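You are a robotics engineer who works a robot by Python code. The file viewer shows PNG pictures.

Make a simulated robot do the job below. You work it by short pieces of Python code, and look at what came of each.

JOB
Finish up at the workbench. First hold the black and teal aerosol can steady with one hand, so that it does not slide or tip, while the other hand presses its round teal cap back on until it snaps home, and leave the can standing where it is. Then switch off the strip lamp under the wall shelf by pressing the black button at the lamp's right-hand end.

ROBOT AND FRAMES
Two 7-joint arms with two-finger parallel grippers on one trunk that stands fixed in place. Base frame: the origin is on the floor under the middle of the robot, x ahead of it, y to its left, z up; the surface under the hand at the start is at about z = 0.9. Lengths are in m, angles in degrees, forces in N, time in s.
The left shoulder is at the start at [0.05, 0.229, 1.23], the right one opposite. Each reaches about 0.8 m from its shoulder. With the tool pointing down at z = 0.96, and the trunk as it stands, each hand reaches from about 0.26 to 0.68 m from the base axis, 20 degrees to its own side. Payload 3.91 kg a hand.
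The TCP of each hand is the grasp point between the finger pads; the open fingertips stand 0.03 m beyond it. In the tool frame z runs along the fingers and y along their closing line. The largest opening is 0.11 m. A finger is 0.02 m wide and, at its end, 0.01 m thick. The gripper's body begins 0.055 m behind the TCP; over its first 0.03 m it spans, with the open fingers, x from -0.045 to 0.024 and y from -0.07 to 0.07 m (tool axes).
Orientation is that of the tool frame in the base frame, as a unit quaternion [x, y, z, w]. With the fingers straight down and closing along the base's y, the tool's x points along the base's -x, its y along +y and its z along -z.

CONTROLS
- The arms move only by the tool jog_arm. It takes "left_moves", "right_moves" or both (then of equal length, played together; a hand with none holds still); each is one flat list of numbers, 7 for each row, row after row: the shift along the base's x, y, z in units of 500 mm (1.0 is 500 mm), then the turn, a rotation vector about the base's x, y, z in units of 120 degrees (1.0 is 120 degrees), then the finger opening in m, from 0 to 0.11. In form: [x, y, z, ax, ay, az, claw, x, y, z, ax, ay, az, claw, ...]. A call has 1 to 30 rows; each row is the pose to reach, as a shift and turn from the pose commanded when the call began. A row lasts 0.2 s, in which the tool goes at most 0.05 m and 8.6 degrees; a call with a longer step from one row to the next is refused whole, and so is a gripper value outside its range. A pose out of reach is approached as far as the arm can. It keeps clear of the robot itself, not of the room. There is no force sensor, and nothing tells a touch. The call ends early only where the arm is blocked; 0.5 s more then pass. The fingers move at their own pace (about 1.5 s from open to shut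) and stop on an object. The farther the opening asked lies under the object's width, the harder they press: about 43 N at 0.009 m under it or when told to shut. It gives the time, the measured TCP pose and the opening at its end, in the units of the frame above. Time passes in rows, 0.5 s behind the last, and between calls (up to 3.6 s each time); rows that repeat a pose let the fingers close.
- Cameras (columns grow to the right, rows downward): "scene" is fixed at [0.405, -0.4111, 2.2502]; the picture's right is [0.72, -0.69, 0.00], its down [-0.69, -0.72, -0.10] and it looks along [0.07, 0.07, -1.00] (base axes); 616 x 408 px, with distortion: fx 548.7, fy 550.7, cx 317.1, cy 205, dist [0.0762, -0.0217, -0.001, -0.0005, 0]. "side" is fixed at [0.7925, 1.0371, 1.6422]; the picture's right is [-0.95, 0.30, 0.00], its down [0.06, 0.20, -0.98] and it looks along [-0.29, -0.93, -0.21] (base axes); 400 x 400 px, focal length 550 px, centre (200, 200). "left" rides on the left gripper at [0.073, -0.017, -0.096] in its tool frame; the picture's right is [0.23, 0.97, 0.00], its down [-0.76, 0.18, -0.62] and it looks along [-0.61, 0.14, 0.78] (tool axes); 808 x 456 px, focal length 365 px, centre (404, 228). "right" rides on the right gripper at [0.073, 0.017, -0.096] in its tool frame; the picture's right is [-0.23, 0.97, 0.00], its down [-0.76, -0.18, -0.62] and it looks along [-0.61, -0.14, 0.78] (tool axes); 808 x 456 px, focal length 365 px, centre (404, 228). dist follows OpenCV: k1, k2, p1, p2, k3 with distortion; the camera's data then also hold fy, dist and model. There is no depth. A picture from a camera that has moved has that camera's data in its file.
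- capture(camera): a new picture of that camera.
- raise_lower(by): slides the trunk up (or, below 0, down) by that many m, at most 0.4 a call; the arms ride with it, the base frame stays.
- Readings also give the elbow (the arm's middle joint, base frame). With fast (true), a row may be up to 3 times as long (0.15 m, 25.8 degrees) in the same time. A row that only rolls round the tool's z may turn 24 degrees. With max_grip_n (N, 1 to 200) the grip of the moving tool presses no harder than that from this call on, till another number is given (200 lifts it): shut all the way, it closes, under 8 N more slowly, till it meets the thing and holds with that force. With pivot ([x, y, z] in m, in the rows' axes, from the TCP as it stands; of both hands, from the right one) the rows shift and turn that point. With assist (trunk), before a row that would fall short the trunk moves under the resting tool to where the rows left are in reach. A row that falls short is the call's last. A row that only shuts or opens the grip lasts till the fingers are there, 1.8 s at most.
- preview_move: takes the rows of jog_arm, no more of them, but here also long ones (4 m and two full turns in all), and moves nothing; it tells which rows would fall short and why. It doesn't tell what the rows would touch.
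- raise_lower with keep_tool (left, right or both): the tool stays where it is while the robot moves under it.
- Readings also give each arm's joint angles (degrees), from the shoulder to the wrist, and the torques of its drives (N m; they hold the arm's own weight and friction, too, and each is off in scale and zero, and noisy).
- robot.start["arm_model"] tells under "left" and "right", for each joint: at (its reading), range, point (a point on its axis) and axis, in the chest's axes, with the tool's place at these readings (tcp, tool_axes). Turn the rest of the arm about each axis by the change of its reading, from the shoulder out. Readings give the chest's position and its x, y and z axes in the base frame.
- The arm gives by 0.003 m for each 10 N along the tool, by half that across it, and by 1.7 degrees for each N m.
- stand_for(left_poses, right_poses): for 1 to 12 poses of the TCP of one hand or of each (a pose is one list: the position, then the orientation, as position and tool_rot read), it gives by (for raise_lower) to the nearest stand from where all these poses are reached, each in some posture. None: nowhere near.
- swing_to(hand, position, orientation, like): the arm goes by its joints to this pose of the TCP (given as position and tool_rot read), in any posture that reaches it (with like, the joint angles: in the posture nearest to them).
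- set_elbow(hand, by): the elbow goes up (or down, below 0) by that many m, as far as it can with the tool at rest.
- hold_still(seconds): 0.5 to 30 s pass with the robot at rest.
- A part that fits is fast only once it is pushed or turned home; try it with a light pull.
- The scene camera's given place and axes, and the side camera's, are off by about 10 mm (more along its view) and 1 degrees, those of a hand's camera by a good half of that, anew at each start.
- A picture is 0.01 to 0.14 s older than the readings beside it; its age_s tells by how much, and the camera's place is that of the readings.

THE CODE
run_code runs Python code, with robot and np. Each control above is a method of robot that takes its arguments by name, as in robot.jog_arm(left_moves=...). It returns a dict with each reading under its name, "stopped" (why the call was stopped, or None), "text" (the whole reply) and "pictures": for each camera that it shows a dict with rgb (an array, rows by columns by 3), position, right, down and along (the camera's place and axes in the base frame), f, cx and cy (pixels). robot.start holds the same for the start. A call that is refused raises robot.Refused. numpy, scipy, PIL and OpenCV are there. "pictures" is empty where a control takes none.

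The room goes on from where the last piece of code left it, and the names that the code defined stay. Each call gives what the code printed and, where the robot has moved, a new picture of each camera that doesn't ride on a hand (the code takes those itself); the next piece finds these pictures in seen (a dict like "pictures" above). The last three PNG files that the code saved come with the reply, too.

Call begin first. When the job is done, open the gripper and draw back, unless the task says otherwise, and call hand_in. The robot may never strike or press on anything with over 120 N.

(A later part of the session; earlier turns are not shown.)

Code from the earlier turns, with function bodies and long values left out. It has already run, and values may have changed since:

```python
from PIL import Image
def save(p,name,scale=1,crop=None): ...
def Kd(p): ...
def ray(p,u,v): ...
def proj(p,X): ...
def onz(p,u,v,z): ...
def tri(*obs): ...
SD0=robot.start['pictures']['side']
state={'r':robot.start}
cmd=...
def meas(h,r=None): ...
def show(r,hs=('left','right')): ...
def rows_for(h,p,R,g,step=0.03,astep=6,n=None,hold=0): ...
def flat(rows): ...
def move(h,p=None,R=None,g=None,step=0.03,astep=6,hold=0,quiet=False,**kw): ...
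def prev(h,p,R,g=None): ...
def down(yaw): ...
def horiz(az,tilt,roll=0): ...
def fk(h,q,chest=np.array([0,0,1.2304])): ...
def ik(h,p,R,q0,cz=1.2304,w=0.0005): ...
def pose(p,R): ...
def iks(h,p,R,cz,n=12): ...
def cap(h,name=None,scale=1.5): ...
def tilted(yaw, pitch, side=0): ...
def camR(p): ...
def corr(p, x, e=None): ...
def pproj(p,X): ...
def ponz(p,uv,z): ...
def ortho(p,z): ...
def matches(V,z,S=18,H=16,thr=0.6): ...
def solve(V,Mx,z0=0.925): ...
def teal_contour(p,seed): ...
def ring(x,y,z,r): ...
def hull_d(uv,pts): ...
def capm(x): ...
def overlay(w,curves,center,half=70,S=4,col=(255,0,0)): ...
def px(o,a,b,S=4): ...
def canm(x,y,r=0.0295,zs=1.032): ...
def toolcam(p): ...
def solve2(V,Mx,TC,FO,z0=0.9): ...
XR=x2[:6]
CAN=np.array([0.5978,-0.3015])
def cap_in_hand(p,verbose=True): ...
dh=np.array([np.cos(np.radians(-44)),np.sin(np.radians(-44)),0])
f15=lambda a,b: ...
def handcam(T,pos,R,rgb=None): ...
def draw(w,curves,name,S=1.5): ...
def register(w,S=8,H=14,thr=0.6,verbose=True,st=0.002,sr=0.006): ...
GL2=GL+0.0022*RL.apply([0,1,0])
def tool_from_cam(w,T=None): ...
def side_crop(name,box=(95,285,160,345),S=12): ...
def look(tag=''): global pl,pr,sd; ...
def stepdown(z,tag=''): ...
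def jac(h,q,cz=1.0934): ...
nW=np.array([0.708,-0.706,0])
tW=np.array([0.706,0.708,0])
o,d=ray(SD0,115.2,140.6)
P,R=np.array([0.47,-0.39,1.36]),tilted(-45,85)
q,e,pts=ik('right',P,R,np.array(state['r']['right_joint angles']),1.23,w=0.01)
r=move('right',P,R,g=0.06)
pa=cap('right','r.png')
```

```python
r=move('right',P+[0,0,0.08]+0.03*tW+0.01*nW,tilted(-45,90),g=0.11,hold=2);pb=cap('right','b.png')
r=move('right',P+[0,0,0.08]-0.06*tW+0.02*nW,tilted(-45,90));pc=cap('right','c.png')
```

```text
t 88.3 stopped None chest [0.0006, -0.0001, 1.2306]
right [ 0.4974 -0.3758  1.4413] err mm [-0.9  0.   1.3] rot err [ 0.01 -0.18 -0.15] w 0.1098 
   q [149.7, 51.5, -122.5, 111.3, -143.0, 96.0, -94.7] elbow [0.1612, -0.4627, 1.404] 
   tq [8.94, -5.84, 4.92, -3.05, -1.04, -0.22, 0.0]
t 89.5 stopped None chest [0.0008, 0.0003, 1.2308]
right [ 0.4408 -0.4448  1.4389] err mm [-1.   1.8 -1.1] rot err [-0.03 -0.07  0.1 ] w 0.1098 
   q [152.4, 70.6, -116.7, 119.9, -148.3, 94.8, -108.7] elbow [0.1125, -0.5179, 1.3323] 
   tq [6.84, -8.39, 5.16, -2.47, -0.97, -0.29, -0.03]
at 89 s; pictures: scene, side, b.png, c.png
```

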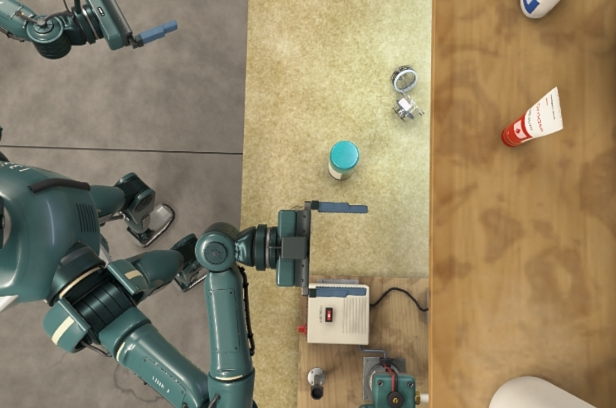

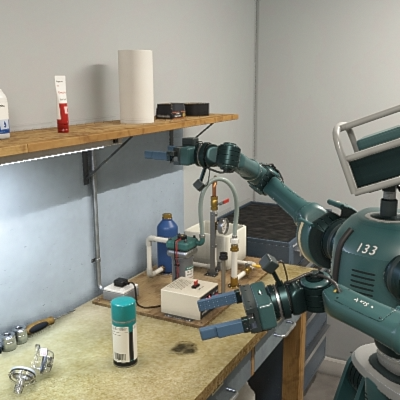

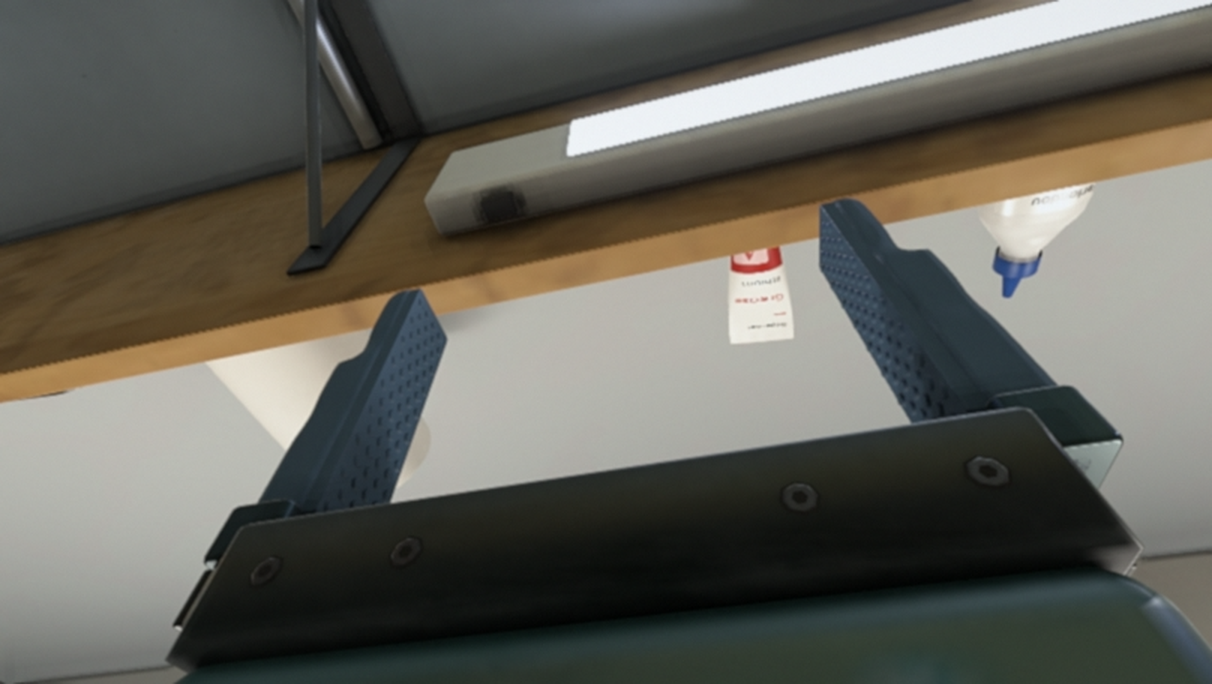

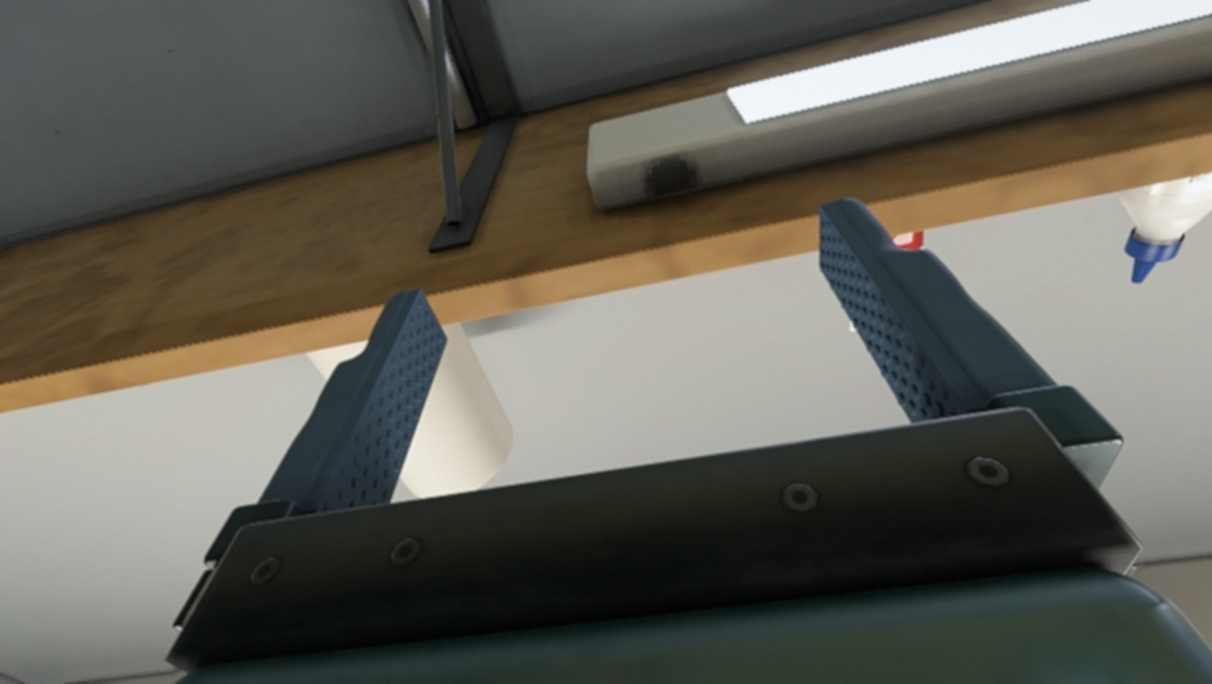

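```python
A,B,C=[corr(p,XR) for p in (pa,pb,pc)]
def T3(a,b,c):
    X,e=tri((A,*f15(*a)),(B,*f15(*b)),(C,*f15(*c)));print(X,'n',round(X@nW,4),'t',round(X@tW,4),e);return X
BT=T3((597,334),(500,208),(671,177))
T3((655,293),(568,155),(748,123));T3((650,256),(571,120),(727,91));T3((545,353),(443,236),(600,210));T3((409,383),(288,273),(430,250))
for w,pts in ((A,[(0,494),(1211,290),(0,515),(1211,316)]),(B,[(0,374),(1211,119),(0,402),(1211,160)]),(C,[(0,384),(1211,134),(0,412),(1211,174)])):
    o=w['position'];rs=[ray(w,*f15(*p))[1] for p in pts]
    w['pl']=[(np.cross(rs[0],rs[1]),o),(np.cross(rs[2],rs[3]),o)]
for k in (0,1):
    N=np.array([w['pl'][k][0]/np.linalg.norm(w['pl'][k][0]) for w in (A,B,C)]);b=np.array([N[i]@w['position'] for i,w in enumerate((A,B,C))])
    for t in (-0.1,0.0,0.1):
        X=np.linalg.lstsq(np.r_[N,[tW]],np.r_[b,t],rcond=None)[0];print('shelf edge',k,t,X,X@nW)
ims=[]
for w in (A,B,C):
    im,o=overlay(w,[],BT,35,8);ims.append(np.clip(255*(im/255.)**0.6*1.2,0,255).astype(np.uint8));print(o)
Image.fromarray(np.hstack(ims)).save('a.png')
```

```text
[ 0.5674 -0.5382  1.4691] n 0.7817 t 0.0195 [0.0003, 0.0007, 0.0008]
[ 0.6041 -0.5182  1.4552] n 0.7936 t 0.0596 [0.0006, 0.0004, 0.0003]
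[ 0.6395 -0.5543  1.4536] n 0.8441 t 0.059 [0.0006, 0.0007, 0.0002]
[ 0.545  -0.5699  1.4806] n 0.7882 t -0.0187 [0.0002, 0.0005, 0.0004]
[ 0.4746 -0.6295  1.4789] n 0.7805 t -0.1106 [0.0006, 0.0004, 0.0006]
shelf edge 0 -0.1 [ 0.4535 -0.5935  1.482 ] 0.7400469631389376
shelf edge 0 0.0 [ 0.5232 -0.5217  1.4811] 0.7386975604620386
shelf edge 0 0.1 [ 0.5928 -0.4499  1.4801] 0.7373481577851391
shelf edge 1 -0.1 [ 0.4542 -0.5942  1.5006] 0.7410969513871607
shelf edge 1 0.0 [ 0.525  -0.5235  1.5007] 0.7413061521689298
shelf edge 1 0.1 [ 0.5958 -0.4528  1.5008] 0.7415153529506983
(363, 187)
(297, 102)
(412, 83)
at 89 s; pictures: a.png
```

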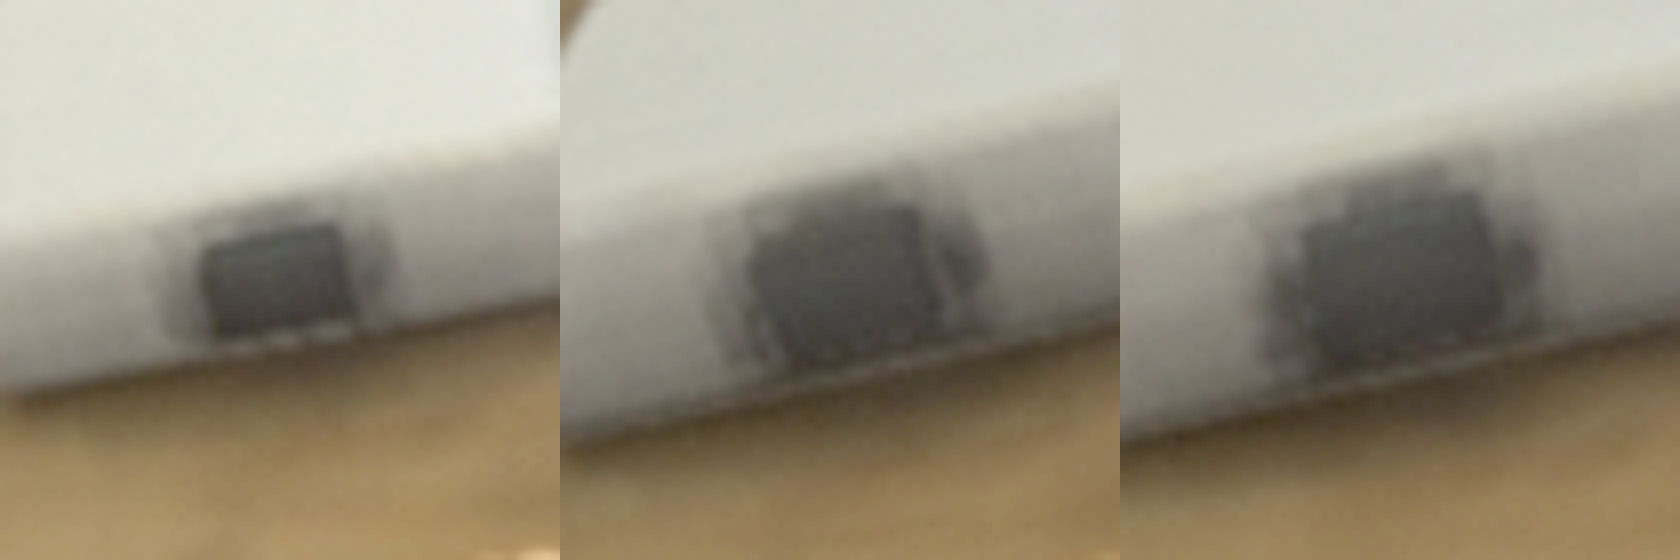

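```python
RB=tilted(-44.9,90)
def bt(gap,z=1.4635,dt=0.0): 
    p=BT-(0.0307+gap)*nW+dt*tW;p[2]=z;return p
prev('right',bt(-0.012),RB)
r=move('right',bt(0.09),RB,g=0.0,hold=5,quiet=True)
r=move('right',bt(0.055),RB,step=0.01)
p=cap('right');w=corr(p,XR)
def sq(c,a,b): return np.array([c+u*a*tW+np.array([0,0,v*b]) for u in np.linspace(-1,1,7) for v in np.linspace(-1,1,7) if max(abs(u),abs(v))>0.99])
draw(w,[sq(BT,0.009,0.007)],'r.png')
side_crop('s.png',(80,110,230,190),7)
```

```text
every row is in reach
t 92.1 stopped None chest [0.0007, -0.0, 1.2308]
right [ 0.5049 -0.4781  1.4628] err mm [-1.8 -0.4 -0.7] rot err [0.18 0.01 0.  ] w 0.0 
   q [146.6, 64.2, -116.3, 102.6, -149.0, 83.2, -110.0] elbow [0.1418, -0.5015, 1.3558] 
   tq [7.86, -8.71, 5.82, -2.11, -0.89, -0.37, 0.01]
at 92 s; pictures: scene, side, r.png, s.png
```

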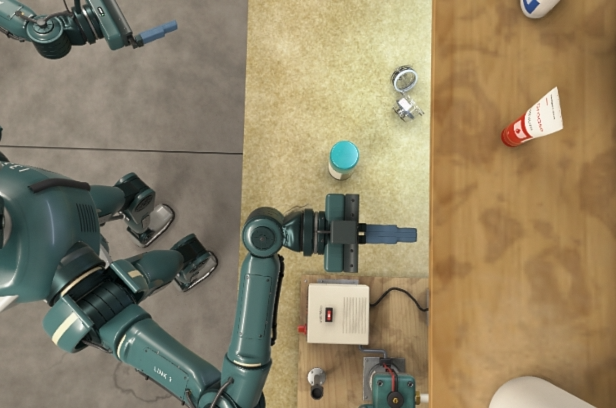

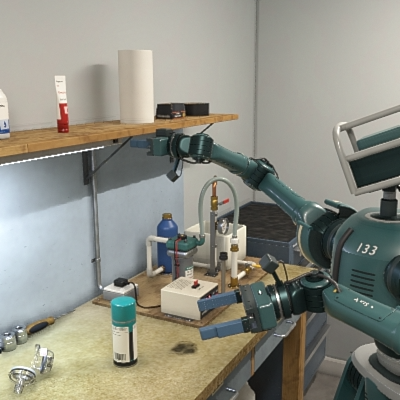

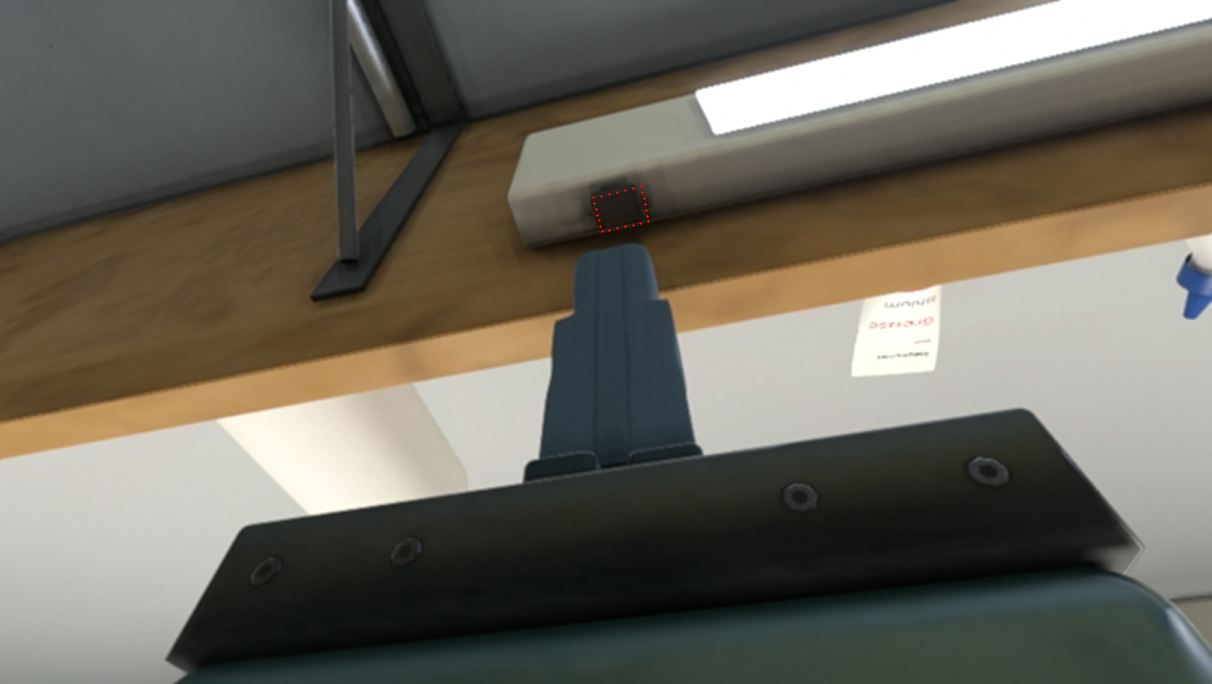

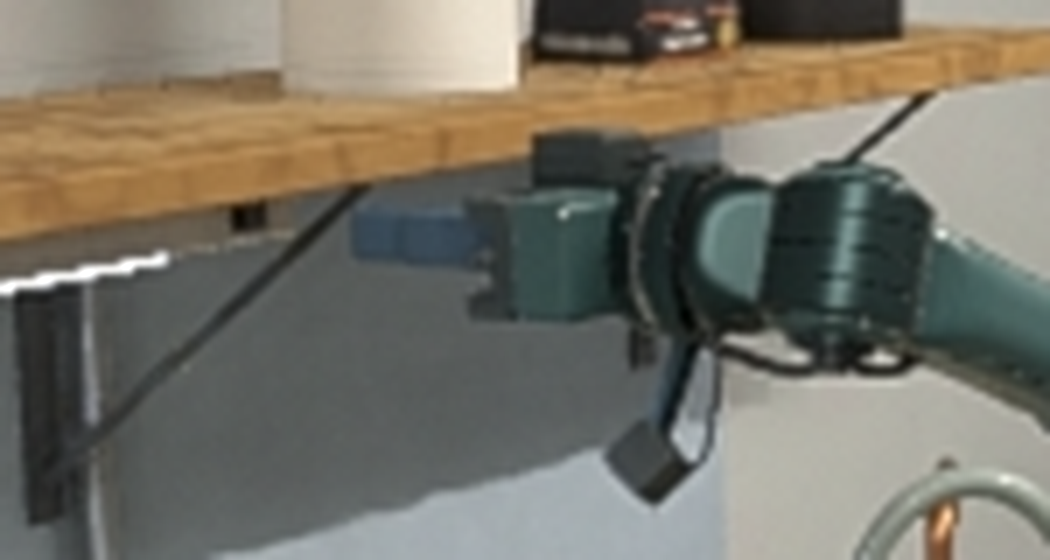

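```python
def lampstate(tag=None):
    p=cap('right');sd=robot.capture(camera='side')['pictures']['side']
    b=float(np.array(sd['rgb'])[185:240,0:60].mean())
    if tag is not None:
        a=Image.fromarray(p['rgb']).crop((280,80,600,260)).resize((960,540),Image.LANCZOS)
        c=Image.fromarray(sd['rgb']).crop((70,115,190,175)).resize((1080,540),Image.LANCZOS)
        Image.fromarray(np.hstack([np.array(a),np.array(c)])).save('lamp%s.png'%tag)
    return b
r=move('right',bt(0.025,1.4645,0.0005),step=0.008);print(lampstate('0'))
r=move('right',bt(0.006,1.4645,0.0005),step=0.005);print(lampstate('1'))
```

```text
t 93.3 stopped None chest [0.0008, -0.0, 1.2308]
right [ 0.5287 -0.4973  1.4642] err mm [ 0.4  1.2 -0.3] rot err [ 0.15 -0.06  0.03] w 0.0 
   q [144.4, 63.1, -116.5, 96.3, -149.7, 78.0, -110.6] elbow [0.1472, -0.4946, 1.3534] 
   tq [8.71, -8.79, 6.05, -1.97, -0.86, -0.43, -0.11]
200.9530303030303
t 94.4 stopped None chest [0.0007, 0.0001, 1.2308]
right [ 0.5409 -0.5113  1.465 ] err mm [-0.8  0.6  0.5] rot err [ 0.07 -0.03  0.11] w 0.0 
   q [143.0, 62.5, -116.5, 92.5, -150.0, 74.8, -111.0] elbow [0.1521, -0.4972, 1.3544] 
   tq [8.48, -8.74, 5.92, -2.17, -0.88, -0.5, -0.03]
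200.40515151515152
at 94 s; pictures: scene, side
```

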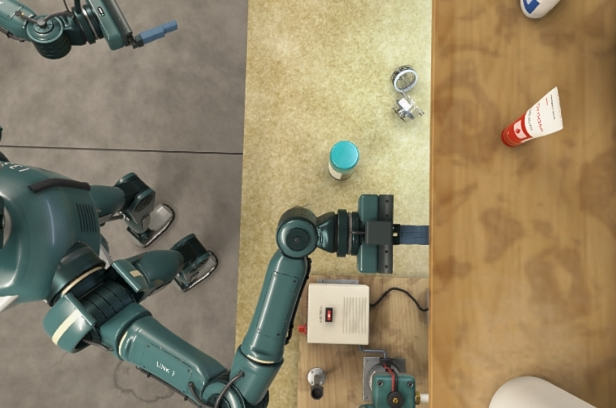

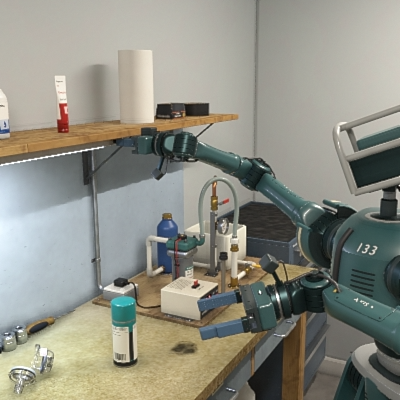

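View /workdir/runs/start0/lamp1.png

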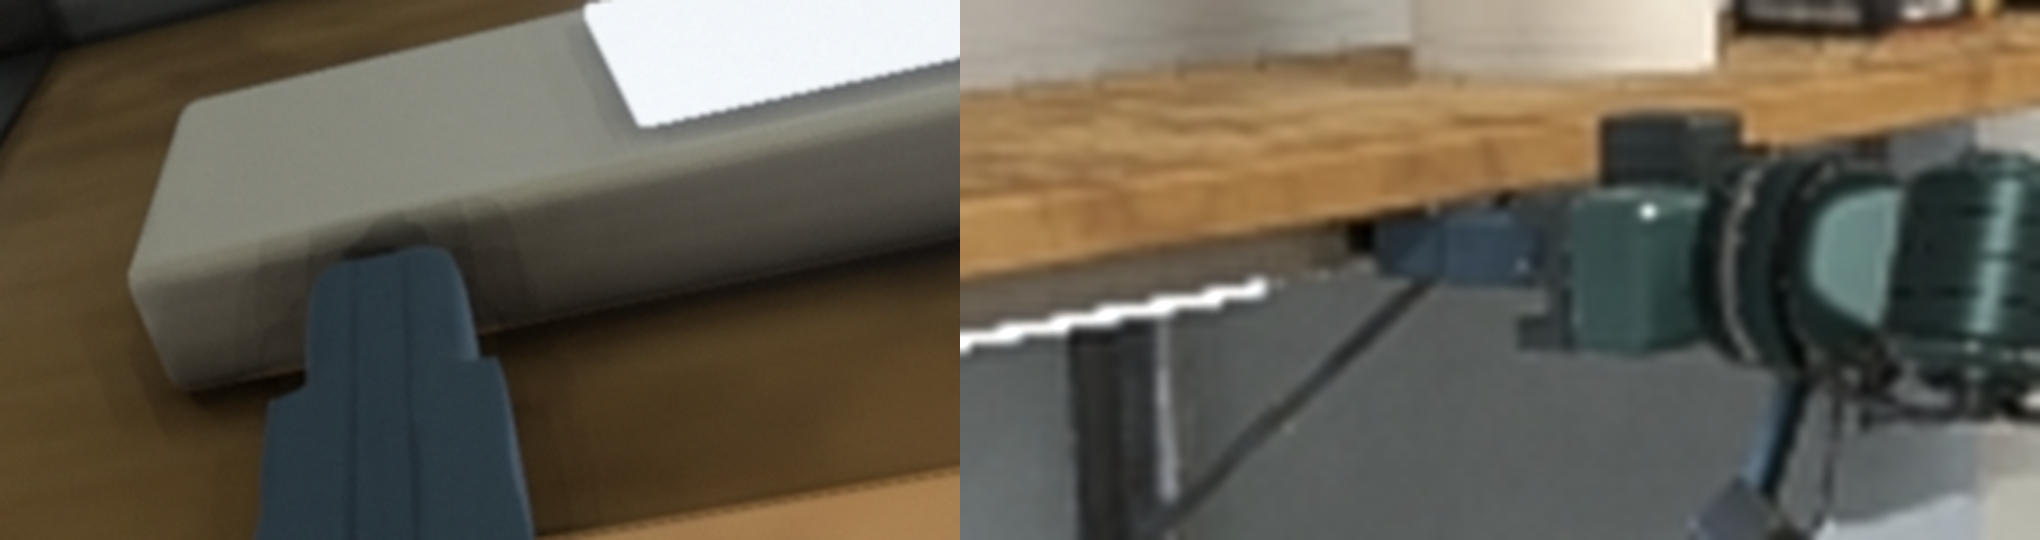

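```python
tq0=np.array(state['r']['right_joint torques']);J=jac('right',state['r']['right_joint angles'],1.2308)
for g in (0.003,0.001,-0.001,-0.003,-0.005,-0.007,-0.009):
    p=bt(g,1.4645,0.0005)
    r=robot.jog_arm(right_moves=flat(rows_for('right',p,RB,0.0,0.002)));state['r']=r;cmd['right']=[p,RB]
    F=np.linalg.lstsq(J[:3].T,np.array(r['right_joint torques'])-tq0,rcond=None)[0]
    b=lampstate('1')
    print(g,'tip gap',round((BT-np.array(r['right_position']))@nW-0.0307,4),'F',round(F@nW,1),F,'bright',round(b,1),r['stopped'])
    if b<170 or F@nW>14 or r['stopped']: break
cap('right','r.png',1);
```

```text
0.003 tip gap 0.0044 F -1.1 [-0.9356  0.5896 -0.0502] bright 200.3 None
0.001 tip gap 0.0026 F 0.8 [ 0.7605 -0.3703  0.8008] bright 200.3 None
-0.001 tip gap 0.0022 F 2.0 [ 1.6413 -1.1243  1.3621] bright 117.7 None
at 96 s; pictures: scene, side, r.png
```

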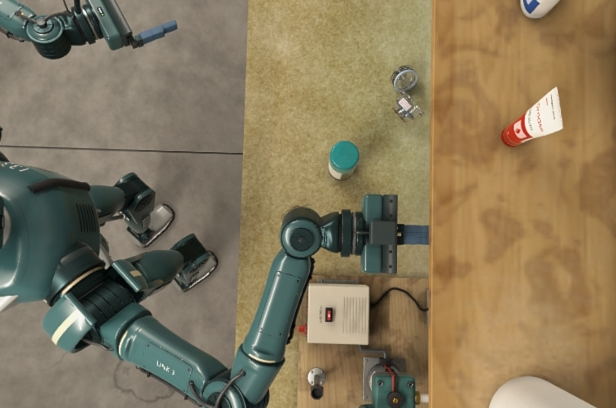

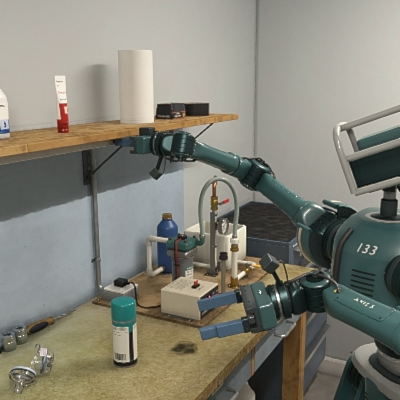

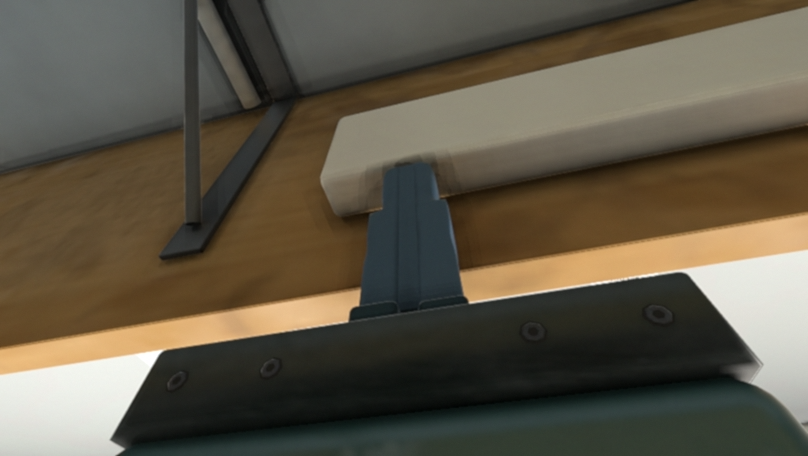

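```python
r=move('right',bt(0.07,1.4635,0.0005),step=0.012,quiet=True);print(lampstate())
r=move('right',[0.47,-0.39,1.40],tilted(-45,85),g=0.11,hold=4,max_grip_n=200)
cap('right','r.png',1)
r=move('right',[0.40,-0.28,1.28],down(-20))
r=robot.hold_still(seconds=3);state['r']=r;show(r);print(lampstate())
p=cap('right');w=corr(p,XR)
im,_=overlay(w,[ring(*CAN,0.899,0.0325),ring(*CAN,1.0735,0.0325)],[*CAN,1.0],80,4);Image.fromarray(im).save('a.png')
sd=robot.capture(camera='side')['pictures']['side']
Image.fromarray(np.hstack([np.array(Image.fromarray(k['rgb']).crop((0,30,290,400)).resize((870,1110),Image.LANCZOS)) for k in (SD0,sd)])).save('s.png')
```

```text
121.57343434343434
t 99.7 stopped None chest [0.001, -0.0003, 1.2281]
right [ 0.4706 -0.3883  1.4003] err mm [0.6 1.7 0.3] rot err [ 0.01 -0.09  0.22] w 0.11 
   q [144.5, 60.5, -115.1, 119.4, -143.3, 100.9, -97.7] elbow [0.1545, -0.4888, 1.3611] 
   tq [7.44, -5.84, 5.2, -2.95, -0.96, -0.21, -0.04]
t 103.2 stopped None chest [0.0008, 0.0002, 1.2303]
right [ 0.3998 -0.2794  1.2796] err mm [-0.2  0.6 -0.4] rot err [ 0.23 -0.04 -0.04] w 0.11 
   q [133.6, 54.7, -102.0, 98.9, -61.0, 109.2, -113.4] elbow [0.1935, -0.473, 1.3605] 
   tq [9.57, -5.69, 5.4, -1.97, -0.05, -0.03, 0.01]
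t 106.2 stopped None chest [0.0008, 0.0002, 1.2303]
left [0.4995 0.1591 1.2192] err mm [-0.5 -0.9 -0.8] rot err [-0.02 -0.14 -0.13] w 0.1097 
   q [96.2, 60.8, -89.3, 134.3, 22.7, -60.2, -100.3] elbow [0.2172, 0.4903, 1.2455] 
   tq [9.3, -0.68, 5.66, -0.89, -0.88, 0.14, 0.01]
right [ 0.3994 -0.279   1.2798] err mm [-0.6  1.  -0.2] rot err [ 0.07 -0.25 -0.15] w 0.11 
   q [133.7, 54.7, -102.0, 99.1, -61.1, 109.2, -113.2] elbow [0.1935, -0.473, 1.3605] 
   tq [9.24, -5.18, 5.34, -2.35, 0.02, -0.04, -0.06]
121.58272727272727
at 106 s; pictures: scene, side, r.png, a.png, s.png
```

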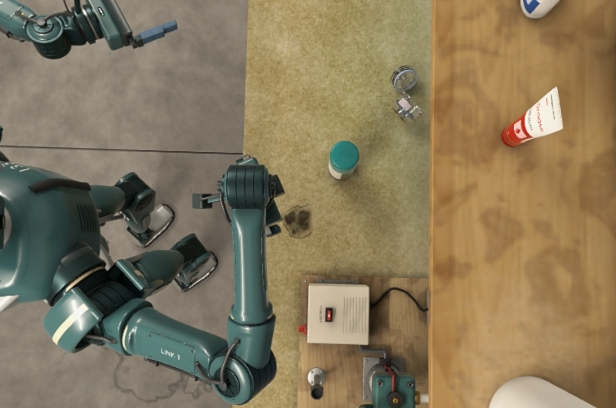

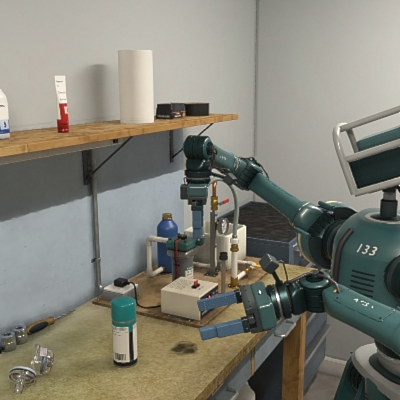

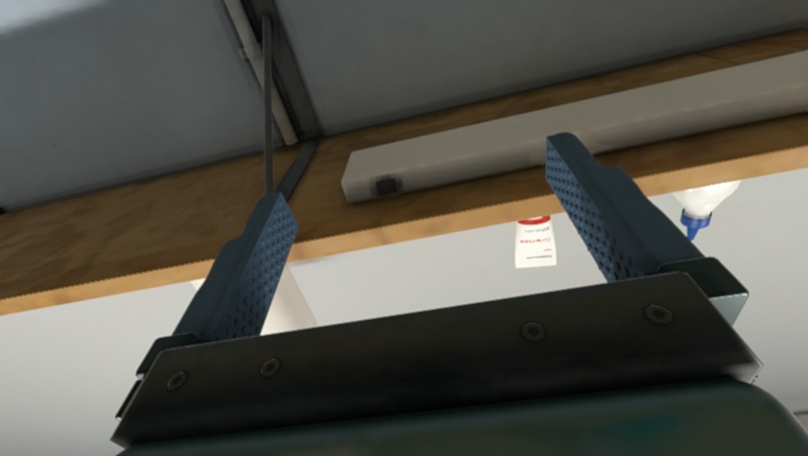

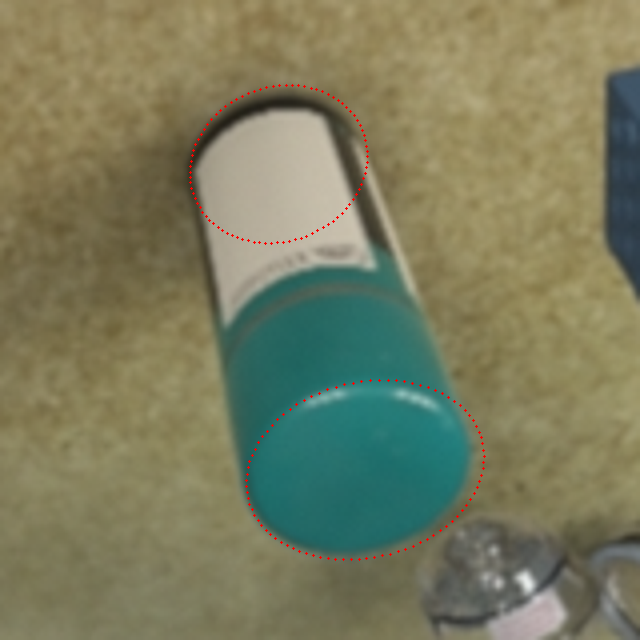

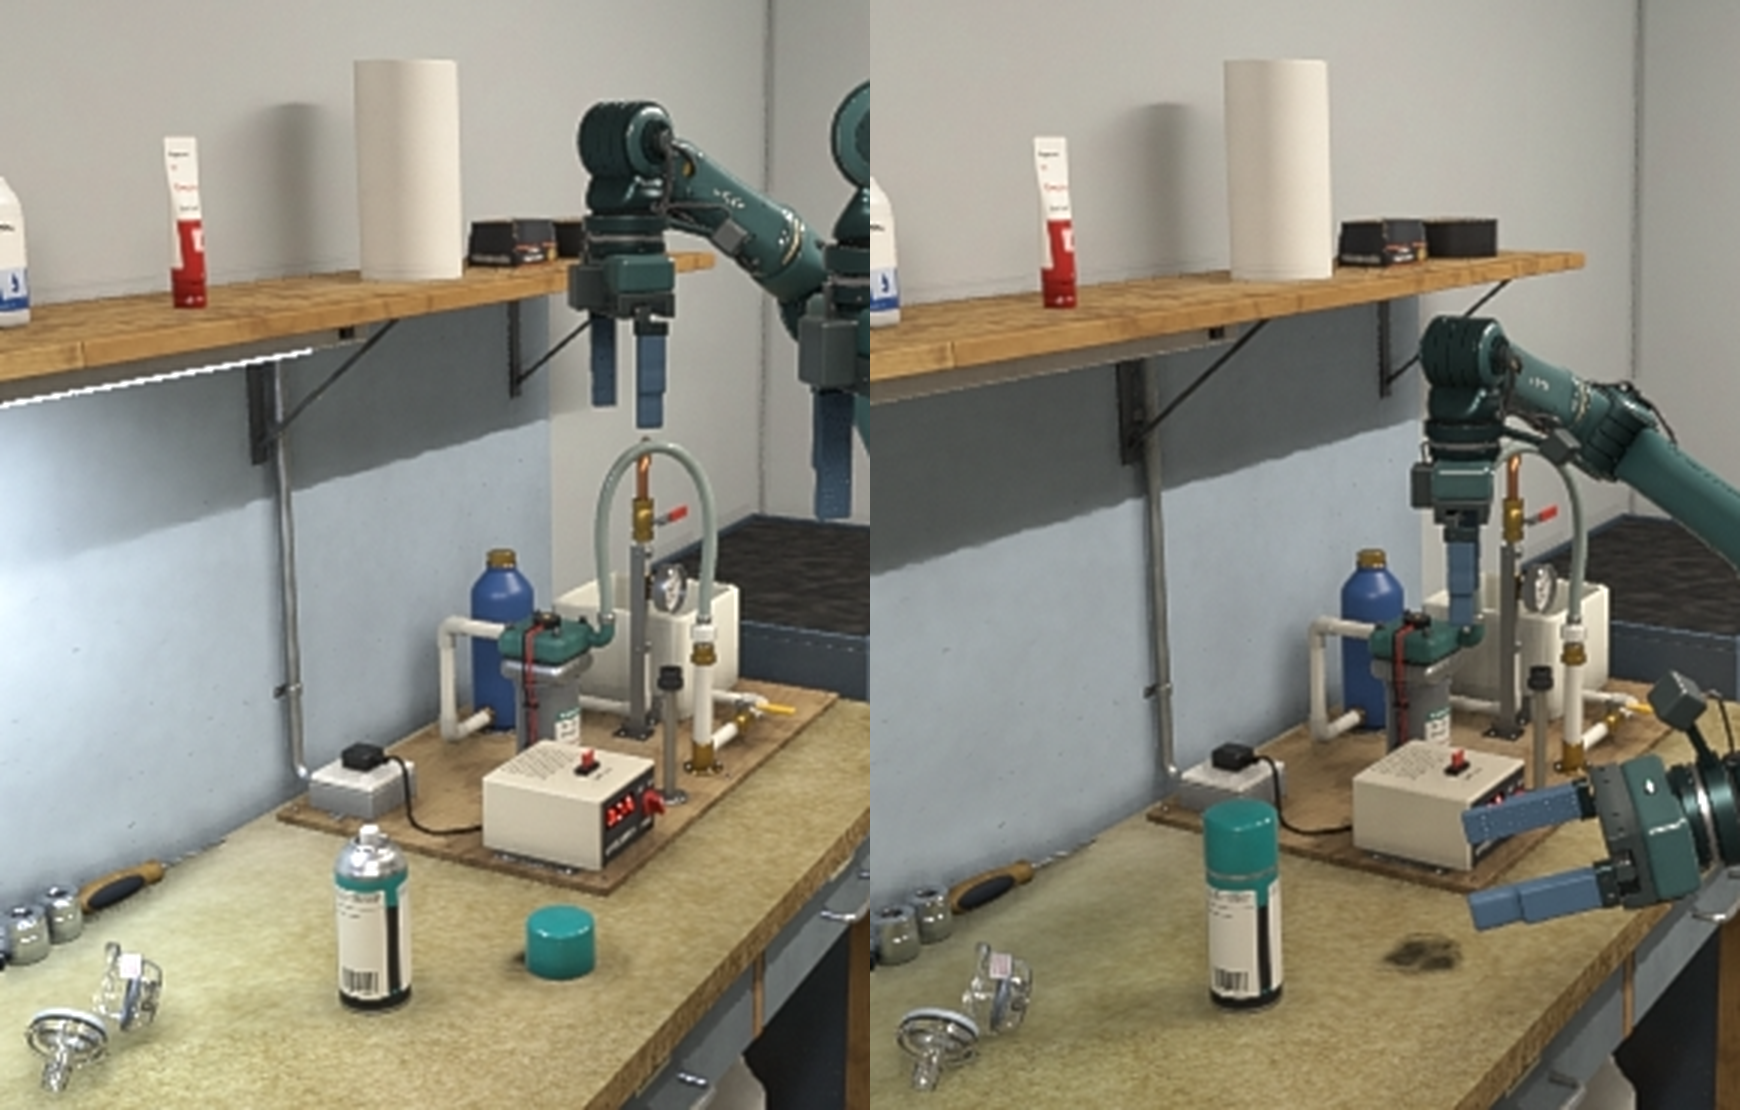

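Request:
hand_in()

```text
Handed in.
```

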